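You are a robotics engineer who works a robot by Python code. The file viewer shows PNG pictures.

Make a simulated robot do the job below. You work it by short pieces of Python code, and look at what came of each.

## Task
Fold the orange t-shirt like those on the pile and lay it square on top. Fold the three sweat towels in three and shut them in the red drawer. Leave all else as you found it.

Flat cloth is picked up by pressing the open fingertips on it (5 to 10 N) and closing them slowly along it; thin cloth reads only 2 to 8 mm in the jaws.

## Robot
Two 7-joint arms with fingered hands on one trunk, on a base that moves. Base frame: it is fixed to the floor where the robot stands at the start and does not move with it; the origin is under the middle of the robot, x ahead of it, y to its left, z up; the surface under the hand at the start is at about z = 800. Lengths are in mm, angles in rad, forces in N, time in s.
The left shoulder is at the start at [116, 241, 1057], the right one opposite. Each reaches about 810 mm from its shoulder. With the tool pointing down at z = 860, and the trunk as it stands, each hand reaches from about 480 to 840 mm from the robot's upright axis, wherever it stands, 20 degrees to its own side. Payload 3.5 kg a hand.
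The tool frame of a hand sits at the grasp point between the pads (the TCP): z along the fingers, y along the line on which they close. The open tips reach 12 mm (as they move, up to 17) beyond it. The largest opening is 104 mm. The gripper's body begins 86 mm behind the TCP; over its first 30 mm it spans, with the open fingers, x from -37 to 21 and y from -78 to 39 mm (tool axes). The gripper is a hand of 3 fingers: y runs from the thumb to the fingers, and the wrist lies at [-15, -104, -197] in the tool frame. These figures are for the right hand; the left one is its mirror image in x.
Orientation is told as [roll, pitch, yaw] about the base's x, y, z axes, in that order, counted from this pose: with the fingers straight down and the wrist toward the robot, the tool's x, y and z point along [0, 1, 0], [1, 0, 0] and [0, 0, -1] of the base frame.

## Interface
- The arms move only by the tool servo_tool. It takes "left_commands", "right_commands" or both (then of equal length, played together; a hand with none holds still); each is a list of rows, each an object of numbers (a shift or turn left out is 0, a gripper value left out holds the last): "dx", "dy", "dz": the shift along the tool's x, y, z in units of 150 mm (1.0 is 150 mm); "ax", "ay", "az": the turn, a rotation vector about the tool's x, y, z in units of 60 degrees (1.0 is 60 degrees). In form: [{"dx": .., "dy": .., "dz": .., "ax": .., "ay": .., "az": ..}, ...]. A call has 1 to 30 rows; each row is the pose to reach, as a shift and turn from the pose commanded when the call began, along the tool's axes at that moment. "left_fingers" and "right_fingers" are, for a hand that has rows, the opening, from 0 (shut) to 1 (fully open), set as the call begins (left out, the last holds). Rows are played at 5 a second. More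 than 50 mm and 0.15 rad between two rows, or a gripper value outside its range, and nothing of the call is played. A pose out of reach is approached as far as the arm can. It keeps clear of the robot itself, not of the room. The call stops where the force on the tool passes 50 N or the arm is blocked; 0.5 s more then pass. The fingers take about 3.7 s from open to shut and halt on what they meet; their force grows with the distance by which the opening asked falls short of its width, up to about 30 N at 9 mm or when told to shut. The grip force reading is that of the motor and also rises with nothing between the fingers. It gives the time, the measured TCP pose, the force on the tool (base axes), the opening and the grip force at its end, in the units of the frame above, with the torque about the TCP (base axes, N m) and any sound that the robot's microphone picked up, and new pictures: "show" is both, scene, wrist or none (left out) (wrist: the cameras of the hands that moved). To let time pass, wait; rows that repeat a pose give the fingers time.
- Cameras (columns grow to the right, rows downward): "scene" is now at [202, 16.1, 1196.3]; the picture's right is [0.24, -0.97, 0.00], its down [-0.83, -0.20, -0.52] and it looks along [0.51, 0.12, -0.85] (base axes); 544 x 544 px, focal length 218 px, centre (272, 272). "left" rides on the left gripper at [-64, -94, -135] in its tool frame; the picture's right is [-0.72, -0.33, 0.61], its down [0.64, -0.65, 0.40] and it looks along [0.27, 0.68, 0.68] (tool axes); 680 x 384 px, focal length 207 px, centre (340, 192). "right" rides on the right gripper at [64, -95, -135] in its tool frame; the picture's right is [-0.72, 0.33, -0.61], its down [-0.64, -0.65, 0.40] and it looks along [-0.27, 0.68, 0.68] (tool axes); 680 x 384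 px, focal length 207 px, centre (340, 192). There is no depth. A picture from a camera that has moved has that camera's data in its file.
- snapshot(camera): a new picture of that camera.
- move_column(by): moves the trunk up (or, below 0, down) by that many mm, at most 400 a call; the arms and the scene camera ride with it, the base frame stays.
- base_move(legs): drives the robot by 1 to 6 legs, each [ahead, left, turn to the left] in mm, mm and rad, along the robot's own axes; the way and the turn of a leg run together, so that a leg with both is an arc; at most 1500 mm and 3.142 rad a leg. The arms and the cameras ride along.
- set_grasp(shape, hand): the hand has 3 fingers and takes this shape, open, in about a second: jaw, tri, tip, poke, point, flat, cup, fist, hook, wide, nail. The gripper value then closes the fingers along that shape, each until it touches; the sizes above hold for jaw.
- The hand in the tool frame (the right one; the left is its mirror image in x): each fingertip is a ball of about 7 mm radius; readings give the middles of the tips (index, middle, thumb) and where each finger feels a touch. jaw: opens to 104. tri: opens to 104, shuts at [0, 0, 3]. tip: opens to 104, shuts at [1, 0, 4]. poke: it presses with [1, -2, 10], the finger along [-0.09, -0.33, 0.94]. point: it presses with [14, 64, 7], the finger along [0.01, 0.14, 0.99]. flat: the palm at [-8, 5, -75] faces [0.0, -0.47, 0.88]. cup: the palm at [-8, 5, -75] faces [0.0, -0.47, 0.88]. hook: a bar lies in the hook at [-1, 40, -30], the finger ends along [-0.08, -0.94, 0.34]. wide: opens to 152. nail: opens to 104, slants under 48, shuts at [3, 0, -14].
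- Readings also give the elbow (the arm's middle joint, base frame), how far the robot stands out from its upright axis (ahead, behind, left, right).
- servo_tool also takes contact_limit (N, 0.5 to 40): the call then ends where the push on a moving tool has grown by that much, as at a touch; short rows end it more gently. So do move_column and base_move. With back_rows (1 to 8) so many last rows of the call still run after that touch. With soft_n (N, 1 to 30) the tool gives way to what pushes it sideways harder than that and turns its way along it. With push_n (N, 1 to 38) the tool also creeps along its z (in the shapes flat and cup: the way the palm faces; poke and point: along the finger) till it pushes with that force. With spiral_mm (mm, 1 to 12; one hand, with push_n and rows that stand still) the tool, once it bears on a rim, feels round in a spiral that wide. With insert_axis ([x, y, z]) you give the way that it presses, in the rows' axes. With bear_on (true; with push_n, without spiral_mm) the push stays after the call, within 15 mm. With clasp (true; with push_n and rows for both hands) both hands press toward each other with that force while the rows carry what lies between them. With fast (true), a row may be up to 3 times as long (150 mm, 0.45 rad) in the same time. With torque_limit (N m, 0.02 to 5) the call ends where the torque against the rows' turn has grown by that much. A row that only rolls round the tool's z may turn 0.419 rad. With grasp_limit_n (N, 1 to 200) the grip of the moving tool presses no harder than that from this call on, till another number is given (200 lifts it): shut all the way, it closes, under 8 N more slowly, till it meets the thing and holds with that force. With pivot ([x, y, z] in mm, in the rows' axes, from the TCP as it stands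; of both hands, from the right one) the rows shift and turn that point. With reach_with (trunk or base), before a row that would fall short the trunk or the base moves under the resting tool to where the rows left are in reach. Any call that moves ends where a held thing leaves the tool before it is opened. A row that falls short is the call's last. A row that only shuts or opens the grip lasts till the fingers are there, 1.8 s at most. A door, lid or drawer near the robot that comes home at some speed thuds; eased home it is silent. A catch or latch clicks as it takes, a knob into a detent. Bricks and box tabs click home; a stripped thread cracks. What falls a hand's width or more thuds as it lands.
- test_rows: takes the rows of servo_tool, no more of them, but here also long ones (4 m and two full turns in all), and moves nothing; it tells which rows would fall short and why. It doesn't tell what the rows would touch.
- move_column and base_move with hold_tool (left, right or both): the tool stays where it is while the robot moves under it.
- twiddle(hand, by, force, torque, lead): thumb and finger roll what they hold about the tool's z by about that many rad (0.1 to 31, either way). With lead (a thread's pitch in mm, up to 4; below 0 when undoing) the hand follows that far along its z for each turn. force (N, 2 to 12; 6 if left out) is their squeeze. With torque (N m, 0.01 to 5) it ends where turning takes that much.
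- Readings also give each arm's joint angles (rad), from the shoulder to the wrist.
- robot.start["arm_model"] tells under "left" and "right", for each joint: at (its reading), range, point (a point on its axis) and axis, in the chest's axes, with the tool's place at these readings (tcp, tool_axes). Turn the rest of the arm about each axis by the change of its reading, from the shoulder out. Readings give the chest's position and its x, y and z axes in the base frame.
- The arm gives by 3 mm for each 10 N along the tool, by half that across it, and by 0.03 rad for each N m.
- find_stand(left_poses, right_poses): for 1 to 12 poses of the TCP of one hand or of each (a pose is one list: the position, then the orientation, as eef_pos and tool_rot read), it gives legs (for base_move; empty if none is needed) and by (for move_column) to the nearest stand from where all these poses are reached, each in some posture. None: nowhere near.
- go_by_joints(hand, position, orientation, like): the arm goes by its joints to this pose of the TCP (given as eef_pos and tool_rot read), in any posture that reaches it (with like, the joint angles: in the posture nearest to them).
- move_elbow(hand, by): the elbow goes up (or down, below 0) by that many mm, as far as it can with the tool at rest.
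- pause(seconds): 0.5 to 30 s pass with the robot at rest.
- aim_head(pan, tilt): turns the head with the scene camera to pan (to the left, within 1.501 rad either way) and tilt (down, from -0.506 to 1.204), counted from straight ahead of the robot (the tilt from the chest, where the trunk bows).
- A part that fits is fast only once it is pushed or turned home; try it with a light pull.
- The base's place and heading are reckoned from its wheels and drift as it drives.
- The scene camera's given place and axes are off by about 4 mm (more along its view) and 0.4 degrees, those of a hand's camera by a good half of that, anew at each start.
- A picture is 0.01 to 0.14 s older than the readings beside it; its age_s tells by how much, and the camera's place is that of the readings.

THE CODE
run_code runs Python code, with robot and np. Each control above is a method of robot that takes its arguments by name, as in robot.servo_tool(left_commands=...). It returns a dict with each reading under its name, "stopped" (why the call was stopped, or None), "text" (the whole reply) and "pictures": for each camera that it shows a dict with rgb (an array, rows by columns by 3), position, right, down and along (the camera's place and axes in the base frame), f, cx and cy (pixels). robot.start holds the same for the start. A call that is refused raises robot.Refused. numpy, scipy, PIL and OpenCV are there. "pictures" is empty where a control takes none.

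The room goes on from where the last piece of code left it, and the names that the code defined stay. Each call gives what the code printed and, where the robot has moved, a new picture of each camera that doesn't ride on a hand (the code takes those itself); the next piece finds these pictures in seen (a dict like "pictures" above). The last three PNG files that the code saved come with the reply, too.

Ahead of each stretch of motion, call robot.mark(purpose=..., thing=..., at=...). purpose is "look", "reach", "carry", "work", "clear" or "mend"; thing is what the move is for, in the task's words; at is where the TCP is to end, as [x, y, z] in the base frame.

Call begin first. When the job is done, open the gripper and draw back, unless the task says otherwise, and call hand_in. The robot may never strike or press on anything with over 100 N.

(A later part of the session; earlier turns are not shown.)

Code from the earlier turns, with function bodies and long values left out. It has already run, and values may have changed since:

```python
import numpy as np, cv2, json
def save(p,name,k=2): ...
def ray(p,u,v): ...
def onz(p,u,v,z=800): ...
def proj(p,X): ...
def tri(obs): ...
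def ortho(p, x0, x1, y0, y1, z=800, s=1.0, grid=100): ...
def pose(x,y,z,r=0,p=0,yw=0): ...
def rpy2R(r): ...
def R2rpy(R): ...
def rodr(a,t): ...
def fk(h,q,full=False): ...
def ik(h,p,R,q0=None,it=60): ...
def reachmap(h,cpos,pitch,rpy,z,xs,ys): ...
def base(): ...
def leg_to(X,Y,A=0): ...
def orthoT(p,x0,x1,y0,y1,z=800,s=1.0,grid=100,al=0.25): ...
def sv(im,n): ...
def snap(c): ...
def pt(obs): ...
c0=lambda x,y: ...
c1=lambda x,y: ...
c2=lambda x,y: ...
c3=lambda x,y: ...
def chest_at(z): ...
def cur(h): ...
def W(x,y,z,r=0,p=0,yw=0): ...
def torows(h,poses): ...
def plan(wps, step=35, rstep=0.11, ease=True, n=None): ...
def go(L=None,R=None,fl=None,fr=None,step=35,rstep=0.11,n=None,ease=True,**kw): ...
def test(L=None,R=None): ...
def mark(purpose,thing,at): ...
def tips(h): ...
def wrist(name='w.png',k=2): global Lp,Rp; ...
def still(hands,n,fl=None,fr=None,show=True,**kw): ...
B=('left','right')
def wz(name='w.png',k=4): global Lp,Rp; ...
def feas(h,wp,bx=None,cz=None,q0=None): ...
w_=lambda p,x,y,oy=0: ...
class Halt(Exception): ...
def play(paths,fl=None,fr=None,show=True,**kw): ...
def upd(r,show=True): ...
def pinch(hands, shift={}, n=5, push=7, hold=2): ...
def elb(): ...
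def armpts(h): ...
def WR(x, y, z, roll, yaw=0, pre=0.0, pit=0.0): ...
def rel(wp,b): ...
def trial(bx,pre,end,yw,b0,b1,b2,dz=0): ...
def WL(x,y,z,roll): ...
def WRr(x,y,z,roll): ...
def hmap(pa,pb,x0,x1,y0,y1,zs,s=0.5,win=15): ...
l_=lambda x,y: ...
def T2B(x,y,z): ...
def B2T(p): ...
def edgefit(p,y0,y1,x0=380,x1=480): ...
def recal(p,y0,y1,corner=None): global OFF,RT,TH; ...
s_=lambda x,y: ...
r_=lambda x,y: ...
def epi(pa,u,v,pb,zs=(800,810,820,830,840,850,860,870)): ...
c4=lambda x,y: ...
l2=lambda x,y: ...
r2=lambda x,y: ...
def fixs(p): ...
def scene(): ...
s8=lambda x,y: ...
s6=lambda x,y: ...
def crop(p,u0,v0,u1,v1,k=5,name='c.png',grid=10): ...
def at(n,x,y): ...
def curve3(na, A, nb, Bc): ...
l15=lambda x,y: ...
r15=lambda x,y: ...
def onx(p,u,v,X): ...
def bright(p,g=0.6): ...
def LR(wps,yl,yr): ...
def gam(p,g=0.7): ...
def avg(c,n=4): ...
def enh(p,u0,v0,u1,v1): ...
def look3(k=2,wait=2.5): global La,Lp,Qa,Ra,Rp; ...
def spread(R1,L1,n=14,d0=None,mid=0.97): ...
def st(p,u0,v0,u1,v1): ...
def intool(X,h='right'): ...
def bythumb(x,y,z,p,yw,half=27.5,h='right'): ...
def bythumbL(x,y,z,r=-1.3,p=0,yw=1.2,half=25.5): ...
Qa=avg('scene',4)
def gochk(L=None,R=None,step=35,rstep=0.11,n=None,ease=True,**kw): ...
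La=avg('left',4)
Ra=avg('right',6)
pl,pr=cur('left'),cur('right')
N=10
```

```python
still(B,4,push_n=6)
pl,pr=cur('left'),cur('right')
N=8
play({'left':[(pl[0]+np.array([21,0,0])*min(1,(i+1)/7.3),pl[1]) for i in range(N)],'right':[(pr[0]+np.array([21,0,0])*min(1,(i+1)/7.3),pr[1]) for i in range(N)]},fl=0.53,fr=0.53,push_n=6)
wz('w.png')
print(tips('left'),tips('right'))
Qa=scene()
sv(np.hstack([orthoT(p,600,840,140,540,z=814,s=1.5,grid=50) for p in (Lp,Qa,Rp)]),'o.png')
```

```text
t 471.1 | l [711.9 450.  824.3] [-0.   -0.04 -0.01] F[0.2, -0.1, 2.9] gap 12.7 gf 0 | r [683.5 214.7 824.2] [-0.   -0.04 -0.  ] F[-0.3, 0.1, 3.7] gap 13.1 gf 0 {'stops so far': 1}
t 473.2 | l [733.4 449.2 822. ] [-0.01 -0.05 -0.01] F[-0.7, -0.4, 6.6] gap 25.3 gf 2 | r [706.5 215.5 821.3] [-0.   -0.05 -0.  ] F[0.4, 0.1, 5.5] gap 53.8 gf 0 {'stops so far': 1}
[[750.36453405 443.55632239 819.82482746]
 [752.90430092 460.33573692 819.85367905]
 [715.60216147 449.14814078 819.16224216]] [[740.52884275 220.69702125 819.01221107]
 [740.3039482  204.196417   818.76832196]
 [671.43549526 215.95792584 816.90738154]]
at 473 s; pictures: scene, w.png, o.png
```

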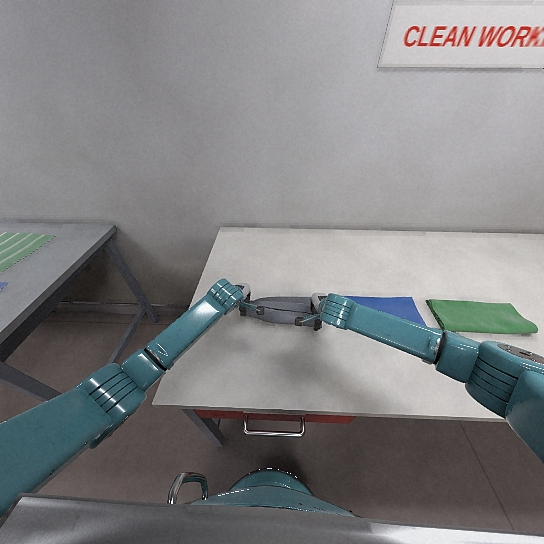

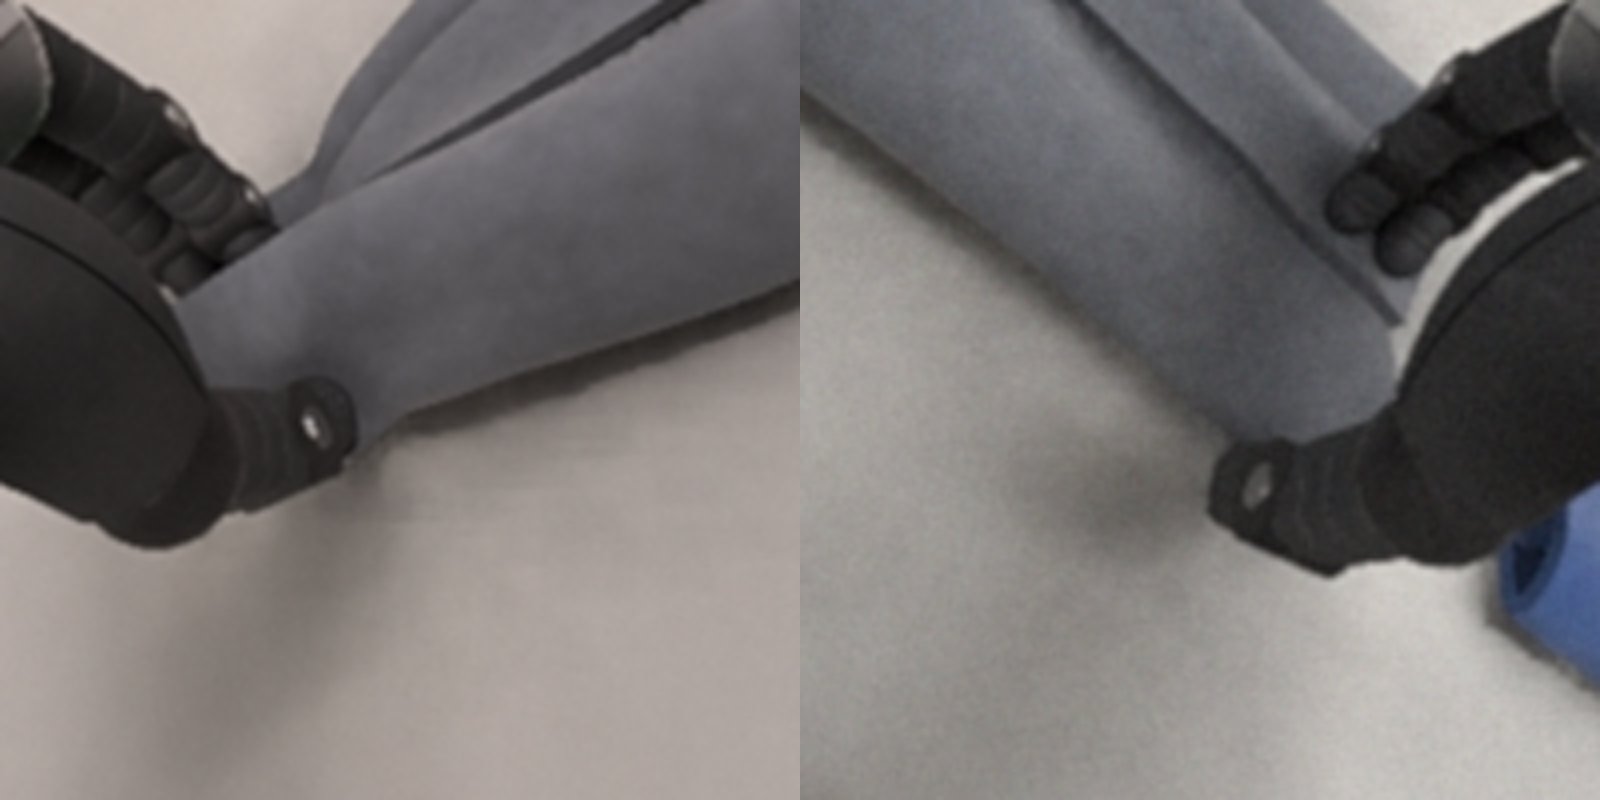

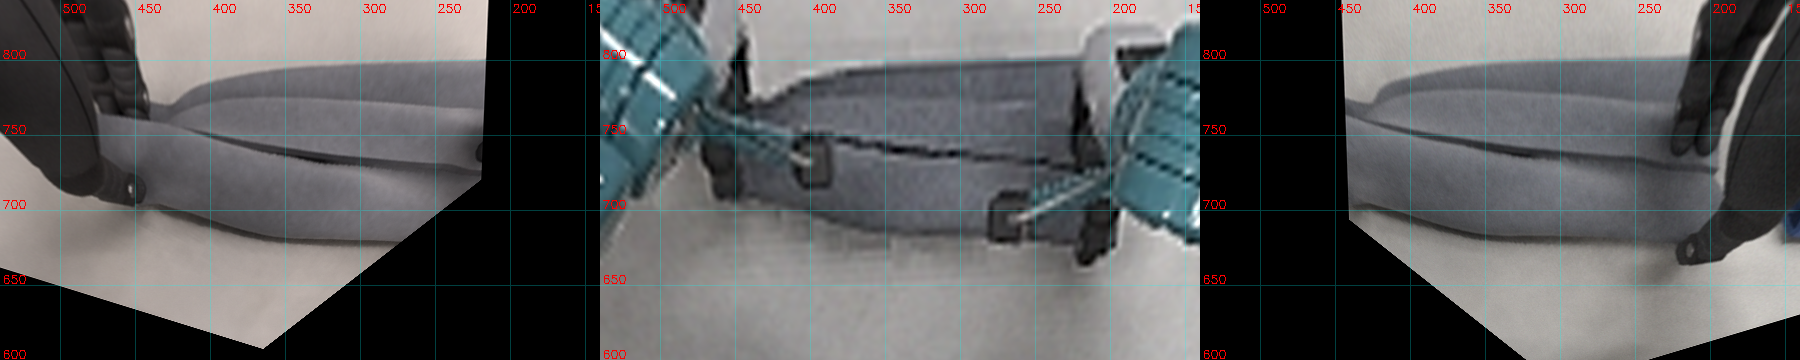

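```python
mark('mend','grey sweat towel',(700,333,900))
go([W(733,450,832,0,-0.04),W(728,452,860,0,-0.04),W(715,455,895,0,-0.1)],[W(706,215,832,0,-0.04),W(704,213,860,0,-0.04),W(700,210,895,0,-0.1)],fl=0.55,fr=0.55,n=9)
look3(wait=0.5)
sv(np.hstack([orthoT(p,600,860,140,540,z=814,s=1.5,grid=50) for p in (La,Qa,Ra)]),'o.png')
```

```text
t 475.5 | l [714.7 455.8 891.7] [ 0.   -0.09  0.  ] F[0.4, -0.3, -0.5] gap 58.2 gf 0 | r [699.  208.8 891.5] [-0.   -0.09  0.01] F[0.0, 0.0, -0.1] gap 56.4 gf 0 {'stops so far': 1}
at 475 s; pictures: scene, w.png, o.png
```

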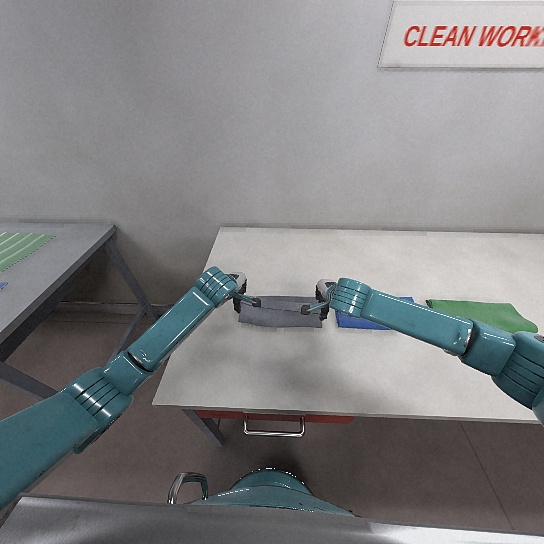

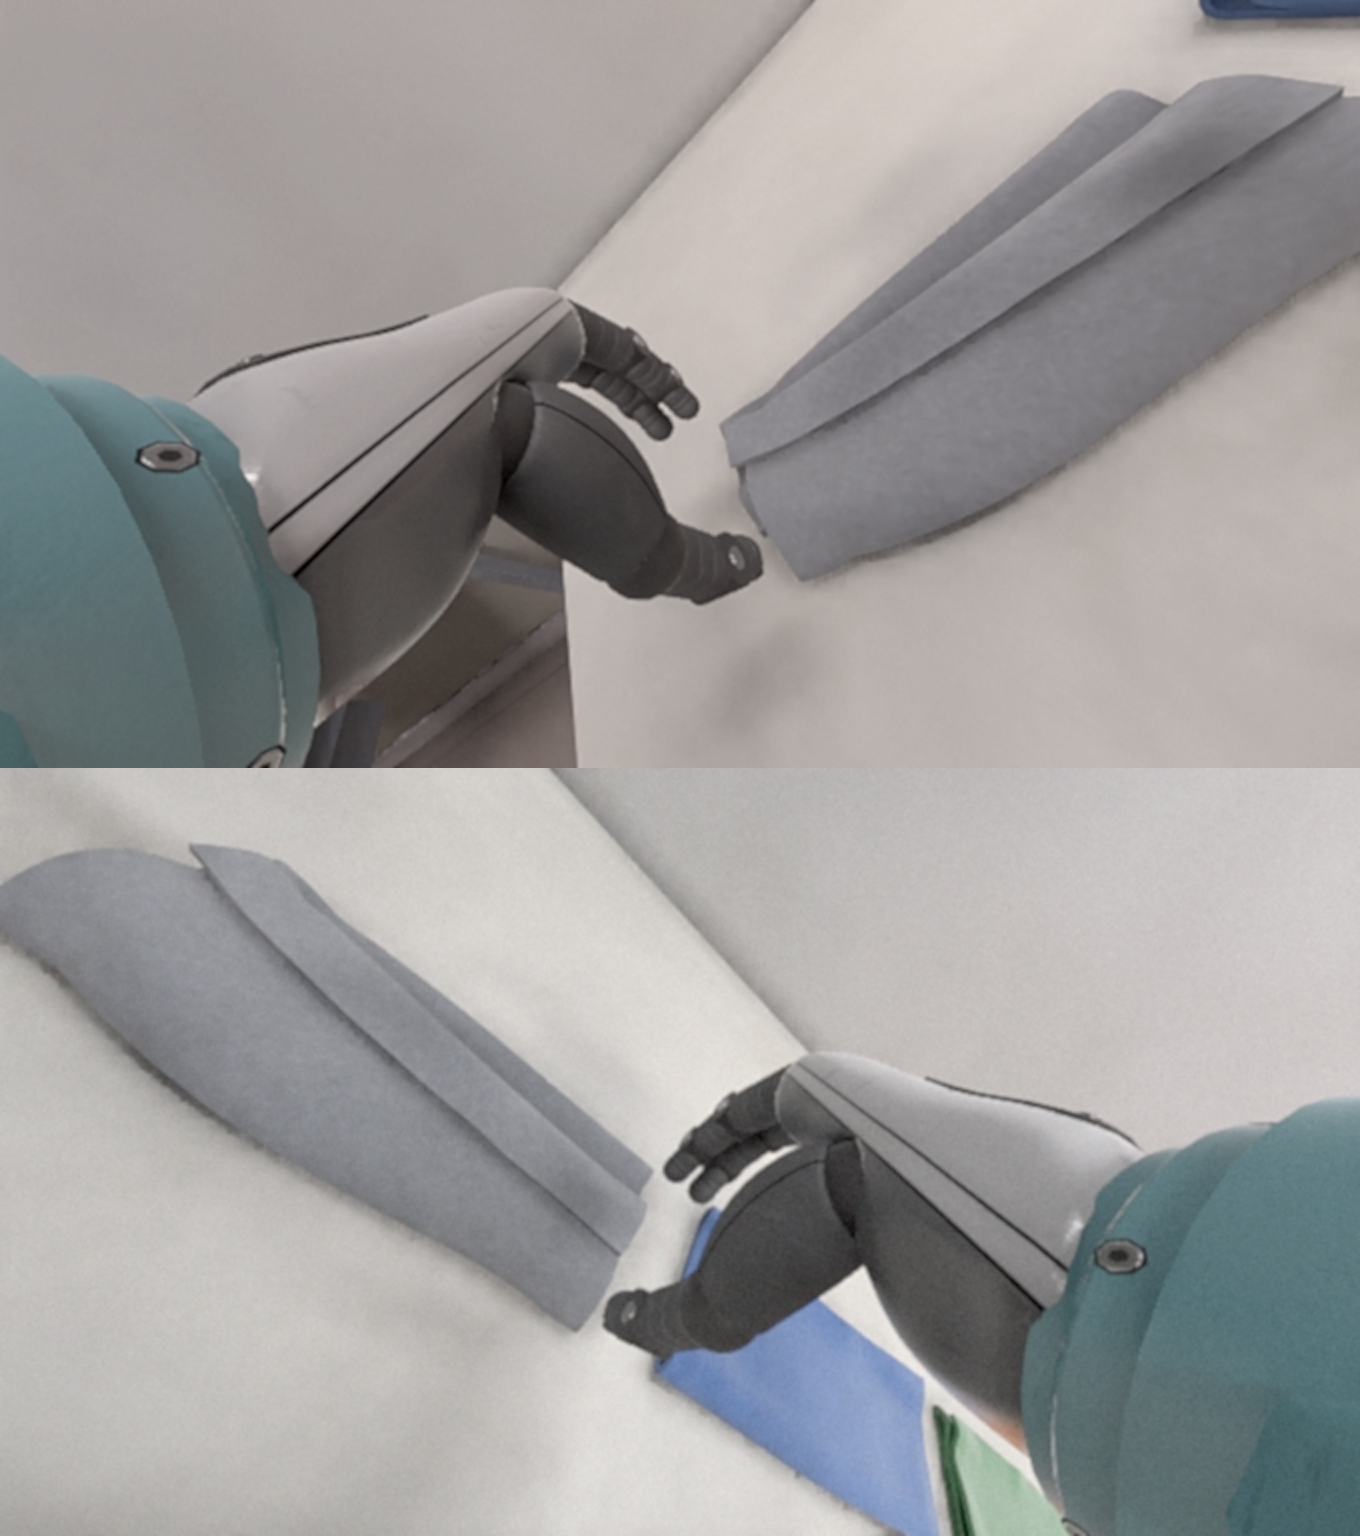

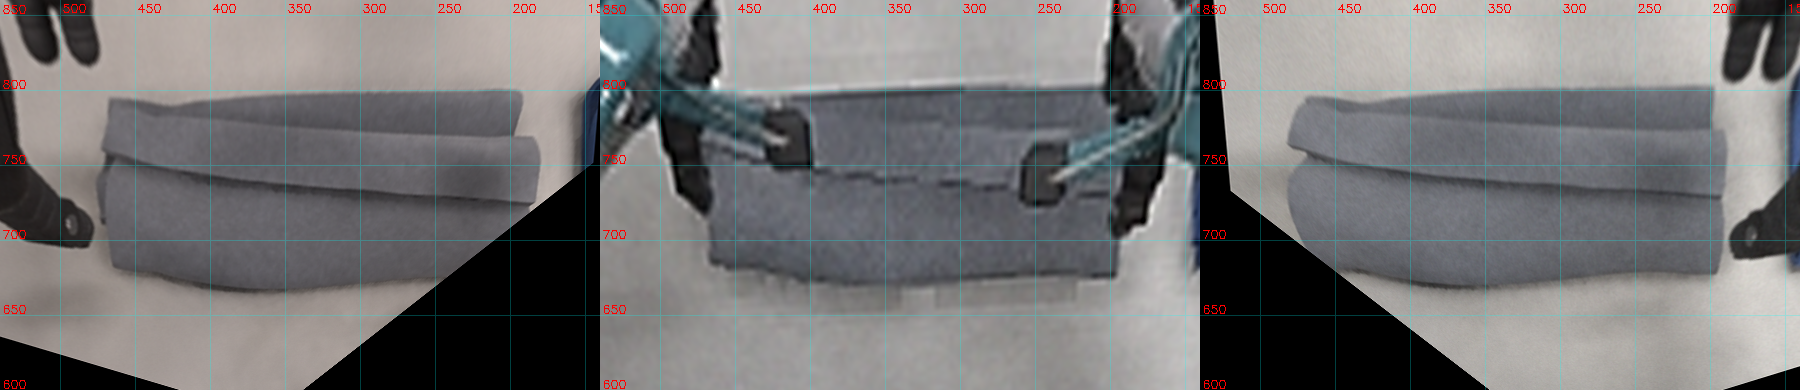

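```python
La=avg('left',4);Ra=avg('right',6)
print('LC',pt([l2(732,467),r2(191,845)]),'RC',pt([l2(1343,88),r2(620,1255)]))
print('lip fold L',pt([l2(721,425),r2(275,860)]),'near L',pt([l2(803,580),r2(-8,905)]))
crop(st(La,345,170,465,300),345,170,465,300,k=8,name='c0.png')
crop(st(Ra,0,30,200,170),0,30,200,170,k=6,name='c1.png')
crop(st(La,530,20,680,130),530,20,680,130,k=8,name='c2.png')
```

```text
LC (array([750.7, 466.1, 828.2]), [array([-0.5, -0.8]), array([-1.2,  0.6])]) RC (array([717. , 199.1, 829.8]), [array([-1.1, -0.9]), array([-0.6,  0.6])])
lip fold L (array([786.5, 463.2, 820.8]), [array([0.2, 0.2]), array([ 0.3, -0.2])]) near L (array([685.5, 464.2, 811.1]), [array([-1. , -2.2]), array([-4.4,  0.9])])
at 475 s; pictures: c0.png, c1.png, c2.png
```

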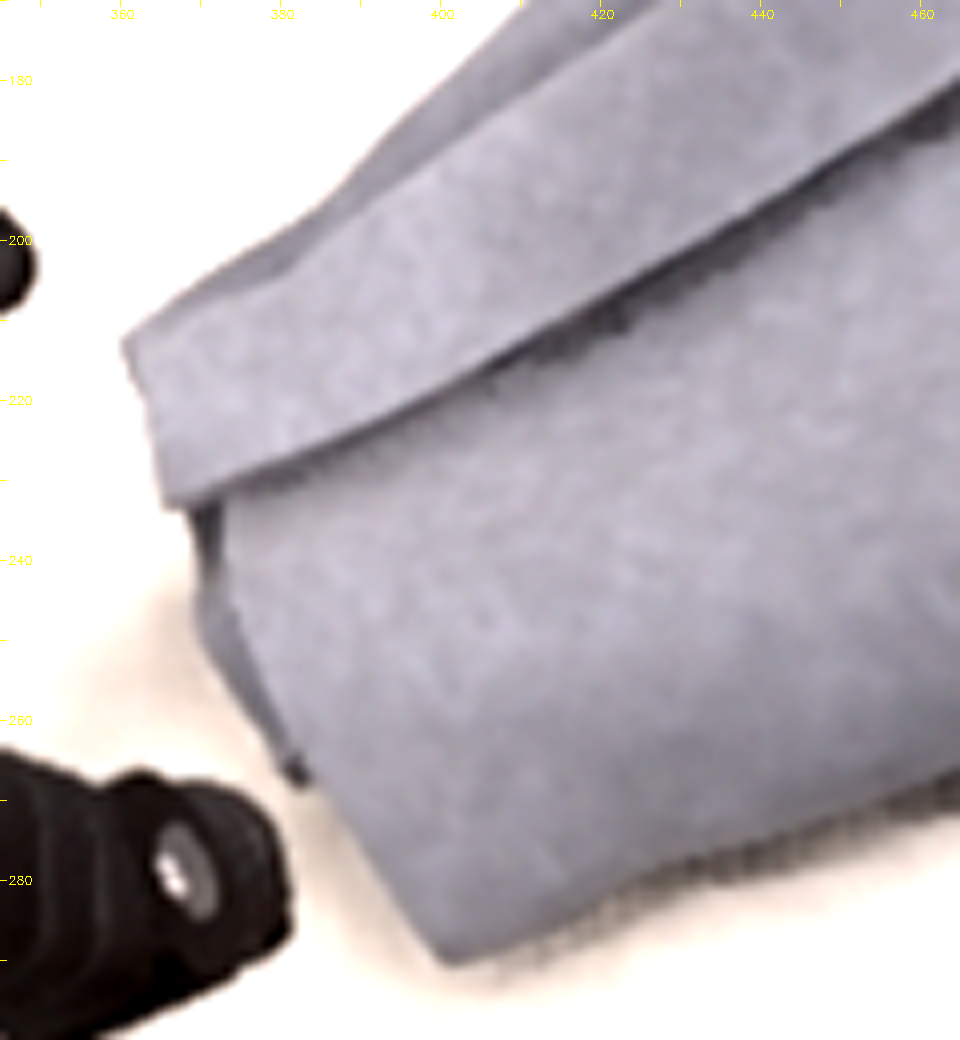

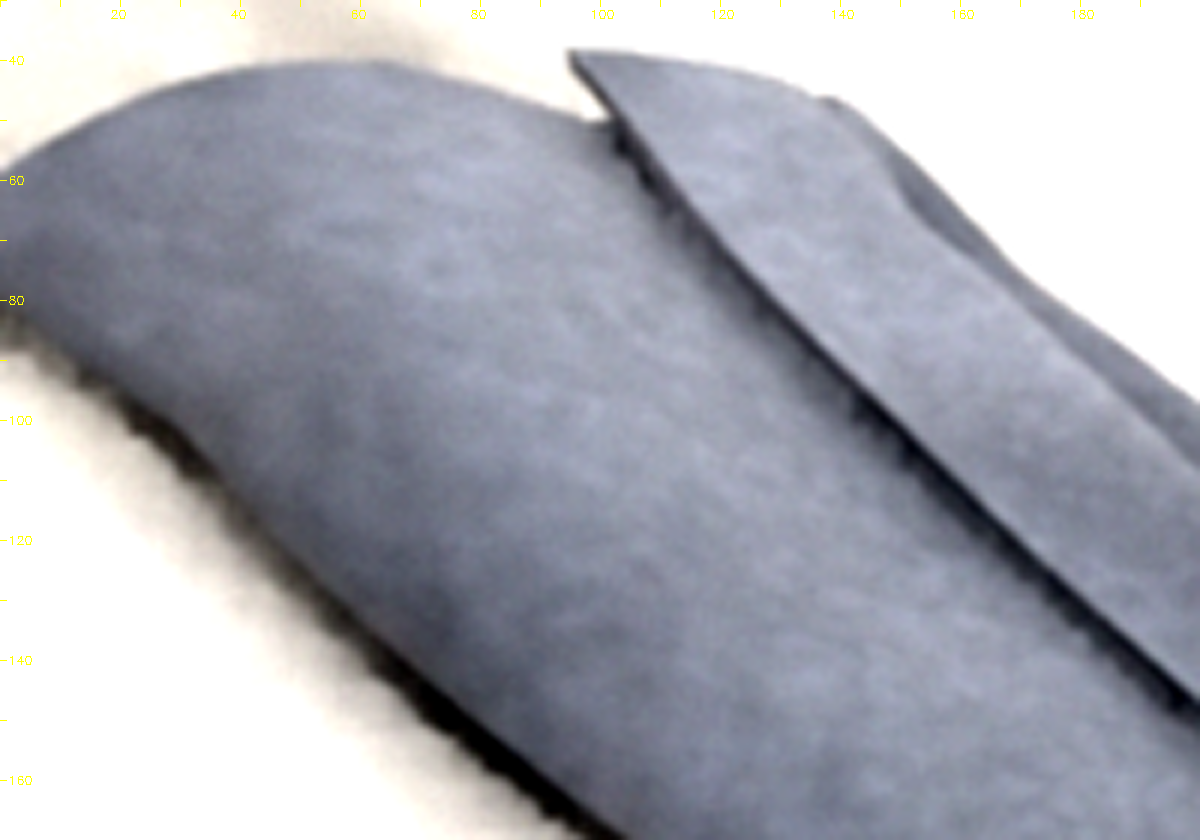

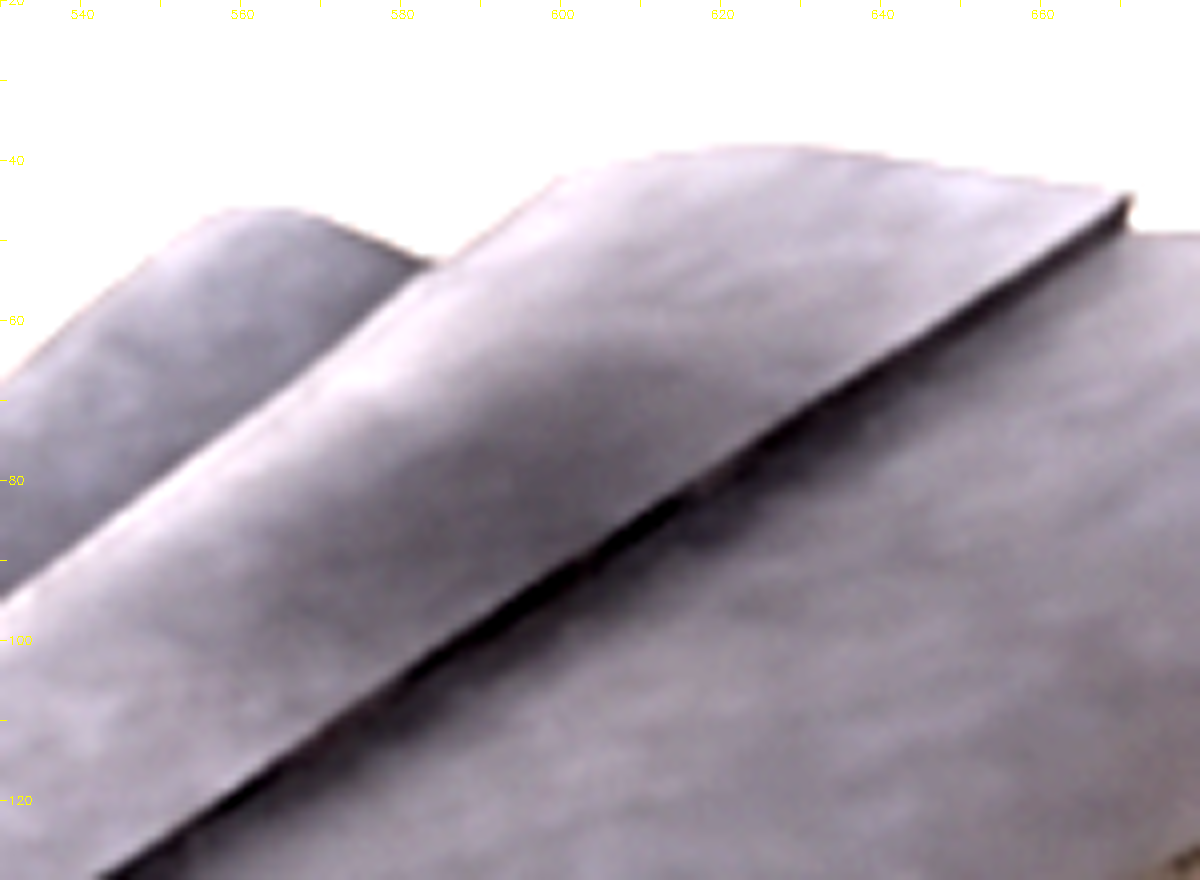

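```python
def bt(x,y,z,p=-0.55,yw=0,half=25.5):
    Rg=rpy2R([0,p,yw]);return (np.array([x,y,z])-Rg@np.array([0,-half,2.5]),Rg)
mark('mend','grey sweat towel',(765,333,836))
gochk([bt(722,454,845,-0.45),bt(736,453,824)],[bt(692,212,845,-0.45),bt(705,213,824)],fl=0.36,fr=0.36,step=16)
print(tips('left'),tips('right'))
La=avg('left',3);Ra=avg('right',4)
crop(st(La,300,170,460,300),300,170,460,300,k=7,name='c0.png')
crop(st(Ra,220,170,380,300),220,170,380,300,k=7,name='c1.png')
sv(np.vstack([cv2.resize(gam(q)['rgb'],None,fx=2,fy=2,interpolation=cv2.INTER_CUBIC) for q in (La,Ra)]),'w.png');Lp,Rp=La,Ra
```

```text
t 477.3 | l [756.9 452.7 839.2] [ 0.   -0.55  0.  ] F[0.4, 0.4, 0.0] gap 38.2 gf 0 | r [725.2 213.7 839.9] [-0.   -0.55 -0.  ] F[-1.4, 1.8, 2.1] gap 36.1 gf 0 {'stops so far': 1}
[[781.01733652 446.665556   848.45899758]
 [781.47864077 463.86547367 849.02471003]
 [735.66902514 452.32821518 822.54847951]] [[749.09106424 220.02526258 849.94239613]
 [749.57742802 202.82514174 850.48025636]
 [704.68763082 213.53624593 823.82845802]]
at 477 s; pictures: scene, c0.png, c1.png, w.png
```

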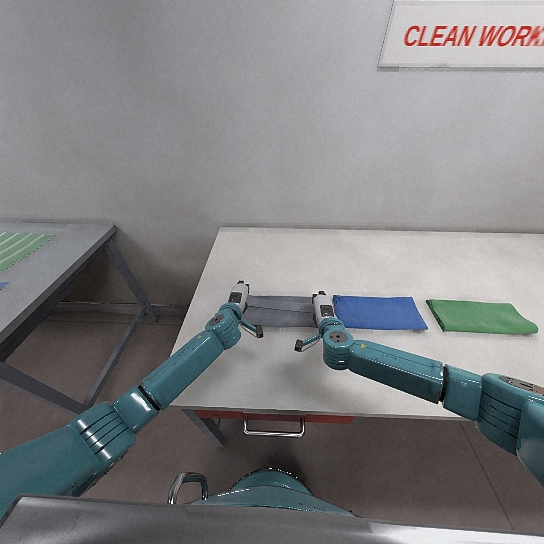

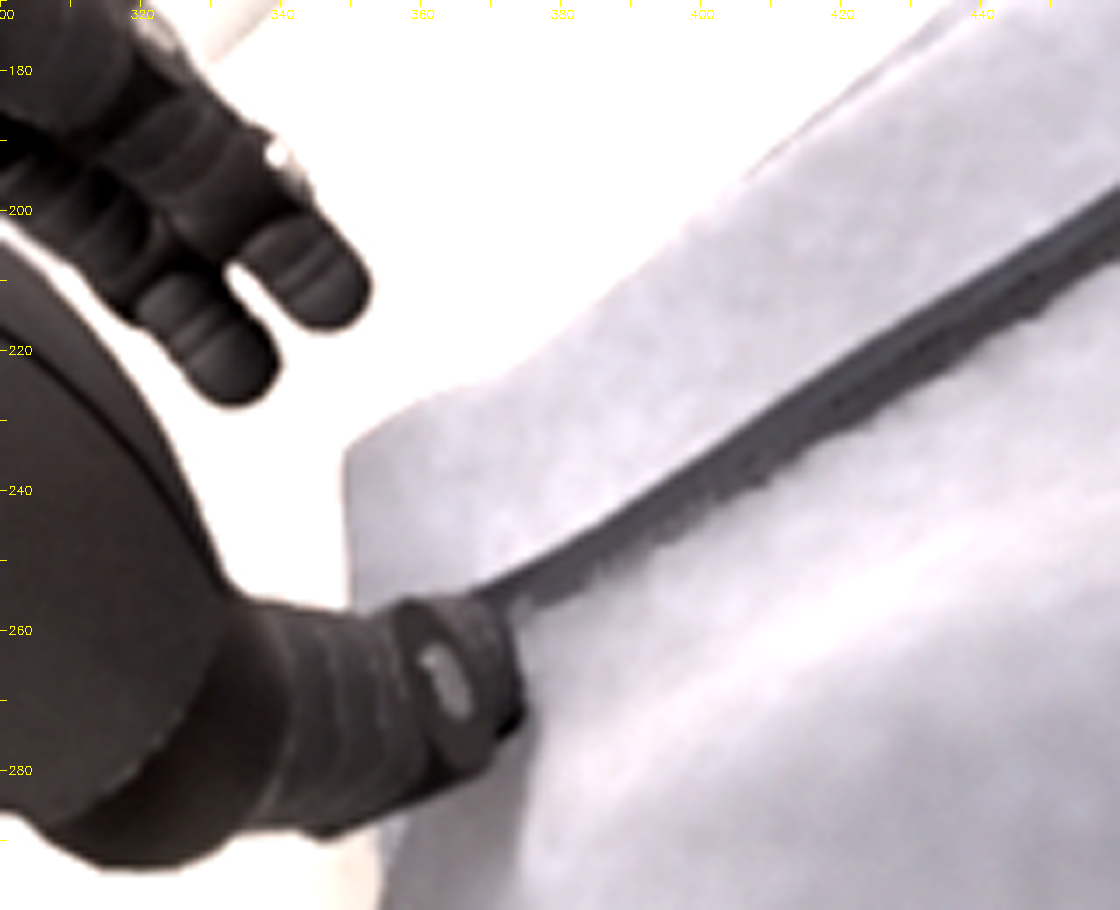

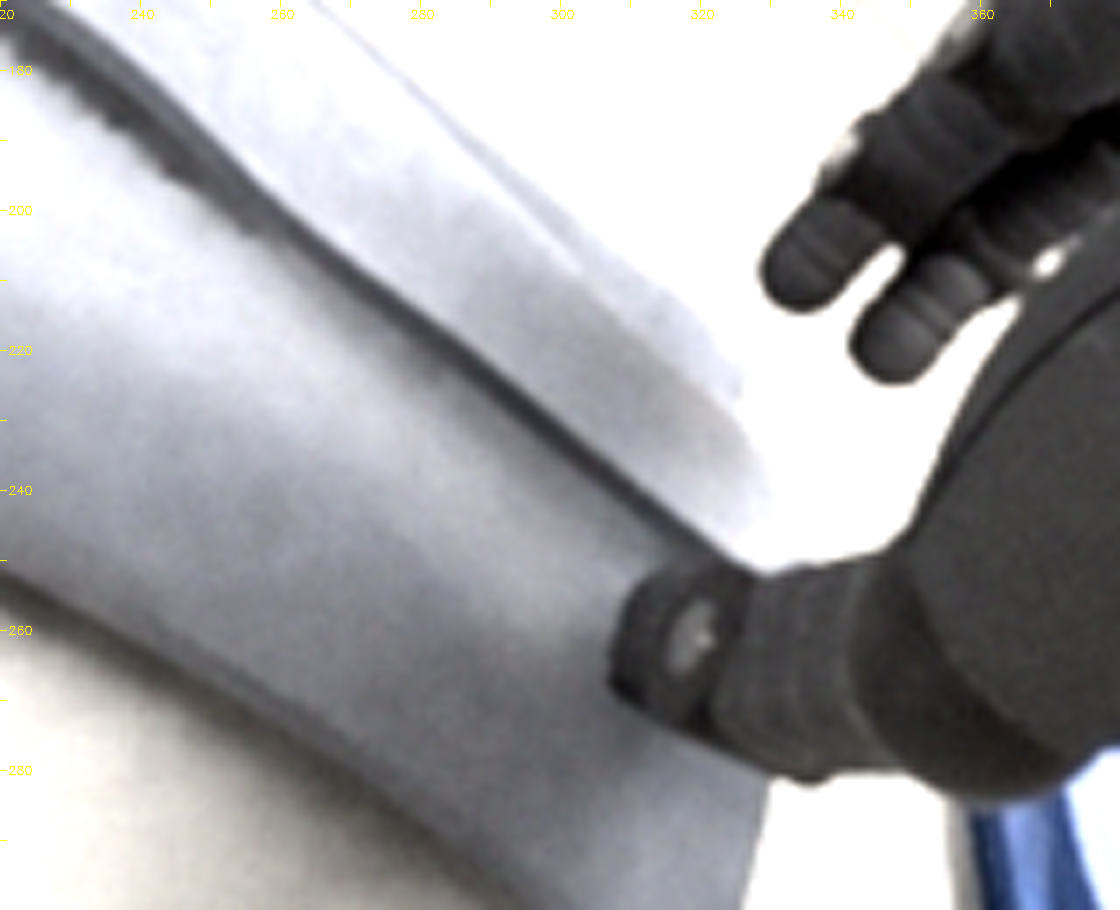

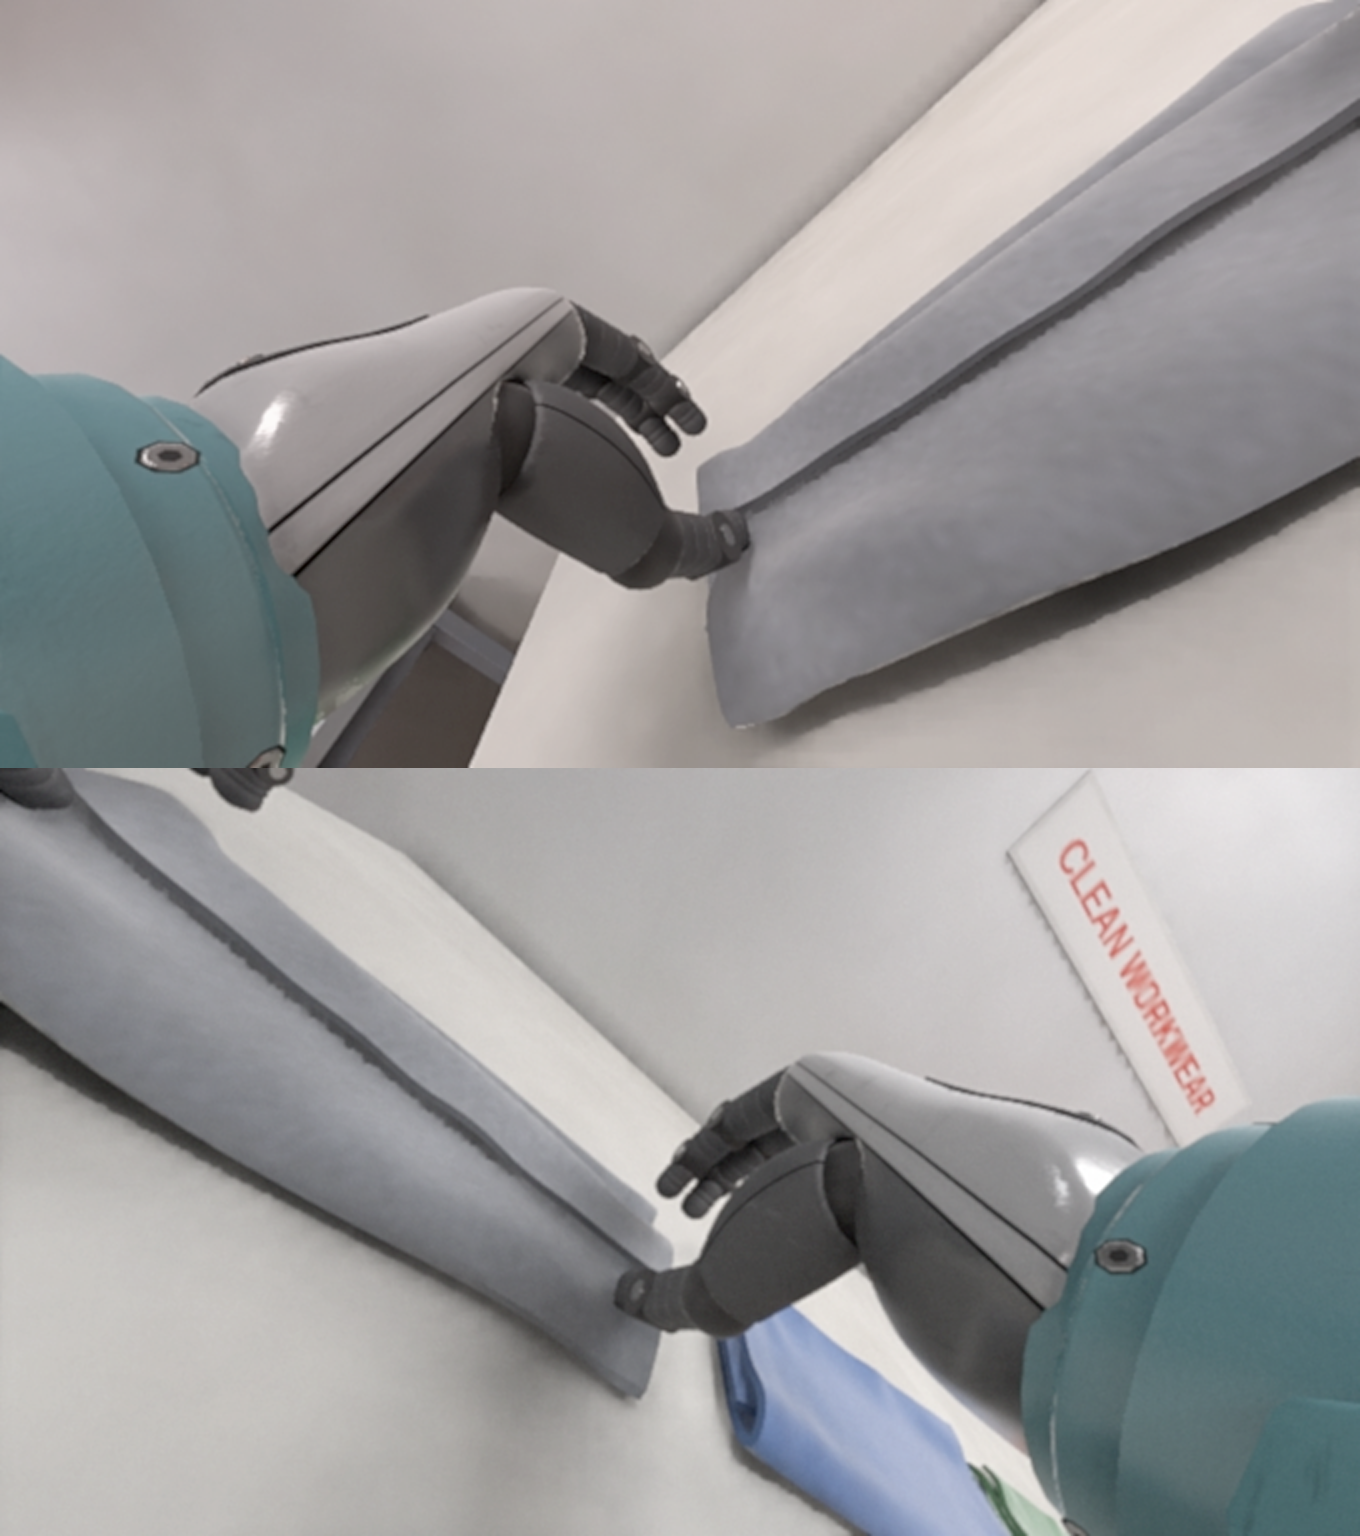

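```python
Qa=avg('scene',4)
sv(orthoT(Qa,640,840,170,500,z=823,s=4,grid=10),'o.png')
def onX(o,X):
    p,u,v=o;a=B2T(onz(p,u,v,800));c=B2T(p['position']);t=(X-c[0])/(a[0]-c[0]);return (c+t*(a-c)).round(1)
for X in (746,750,754): print('L',onX(at('c0',500,580),X),onX(at('c0',600,525),X))
for X in (716,720,724): print('R',onX(at('c1',680,520),X),onX(at('c1',600,455),X))
print(pt([at('c0',500,580),r2(88,805)]),pt([at('c0',600,525),r2(110,830)]))
```

```text
L [746.  447.  816.9] [746.  433.8 815. ]
L [750.  448.7 814.4] [750.  435.1 812.4]
L [754.  450.4 811.9] [754.  436.4 809.9]
R [716.  219.1 827.1] [716.  231.4 827.5]
R [720.  217.5 824.9] [720.  230.1 825.3]
R [724.  215.8 822.7] [724.  228.8 823.1]
(array([738.5, 443.5, 822.8]), [array([-0.6, -1.2]), array([-2. ,  0.4])]) (array([731. , 428.8, 825.1]), [array([-0.3, -0.5]), array([-0.8,  0.2])])
at 477 s; pictures: o.png
```

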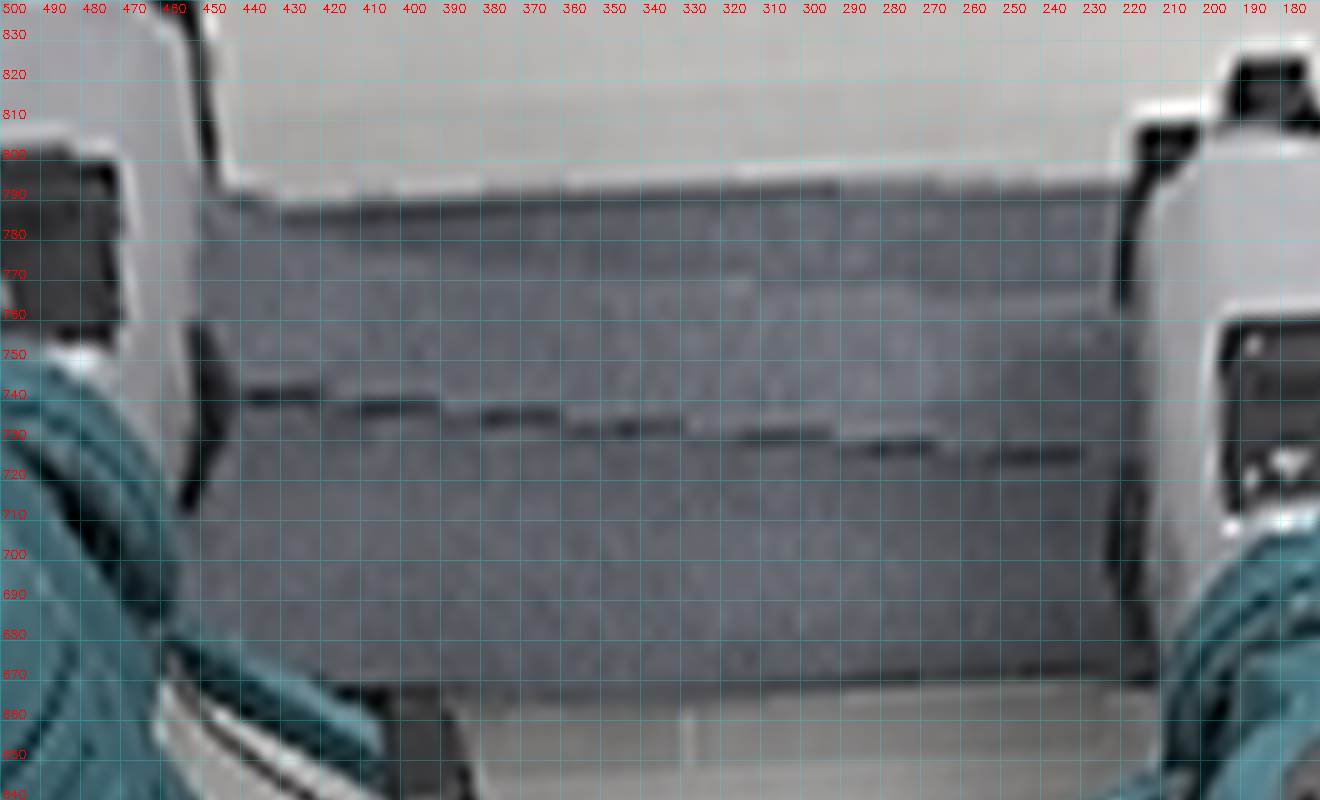

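```python
gochk([W(756,452,843,0,-0.25),W(759,452,838,0,0.0),W(760,452,827,0,0.06)],[W(731,214,843,0,-0.25),W(737,214,838,0,0.0),W(738,214,827,0,0.06)],step=12)
still(B,3,push_n=4)
print(tips('left'),tips('right'))
La=avg('left',3);Ra=avg('right',4)
crop(st(La,300,140,460,290),300,140,460,290,k=7,name='c0.png')
crop(st(Ra,220,140,380,290),220,140,380,290,k=7,name='c1.png')
sv(np.vstack([cv2.resize(gam(q)['rgb'],None,fx=2,fy=2,interpolation=cv2.INTER_CUBIC) for q in (La,Ra)]),'w.png');Lp,Rp=La,Ra
```

```text
t 479.3 | l [759.8 452.3 827.7] [-0.01  0.06  0.  ] F[-0.2, -0.2, 0.9] gap 38.2 gf 0 | r [739.  213.7 827.2] [ 0.    0.06 -0.  ] F[0.2, 0.5, 1.1] gap 36.1 gf 0 {'stops so far': 1}
t 480.3 | l [759.7 452.3 824.8] [-0.01  0.05  0.  ] F[0.4, -0.2, 1.5] gap 38.2 gf 0 | r [738.9 213.7 825.6] [ 0.    0.06 -0.  ] F[-0.2, -0.1, 2.5] gap 34.5 gf 0 {'stops so far': 1}
[[785.64815099 446.30554339 819.42172415]
 [785.46963332 463.40240303 818.84248157]
 [732.75724408 451.76440451 823.15305123]] [[763.83848736 219.55789122 819.88335125]
 [763.48681385 202.65907268 819.66827517]
 [712.00574836 213.37157483 824.4382012 ]]
at 480 s; pictures: scene, c0.png, c1.png, w.png
```

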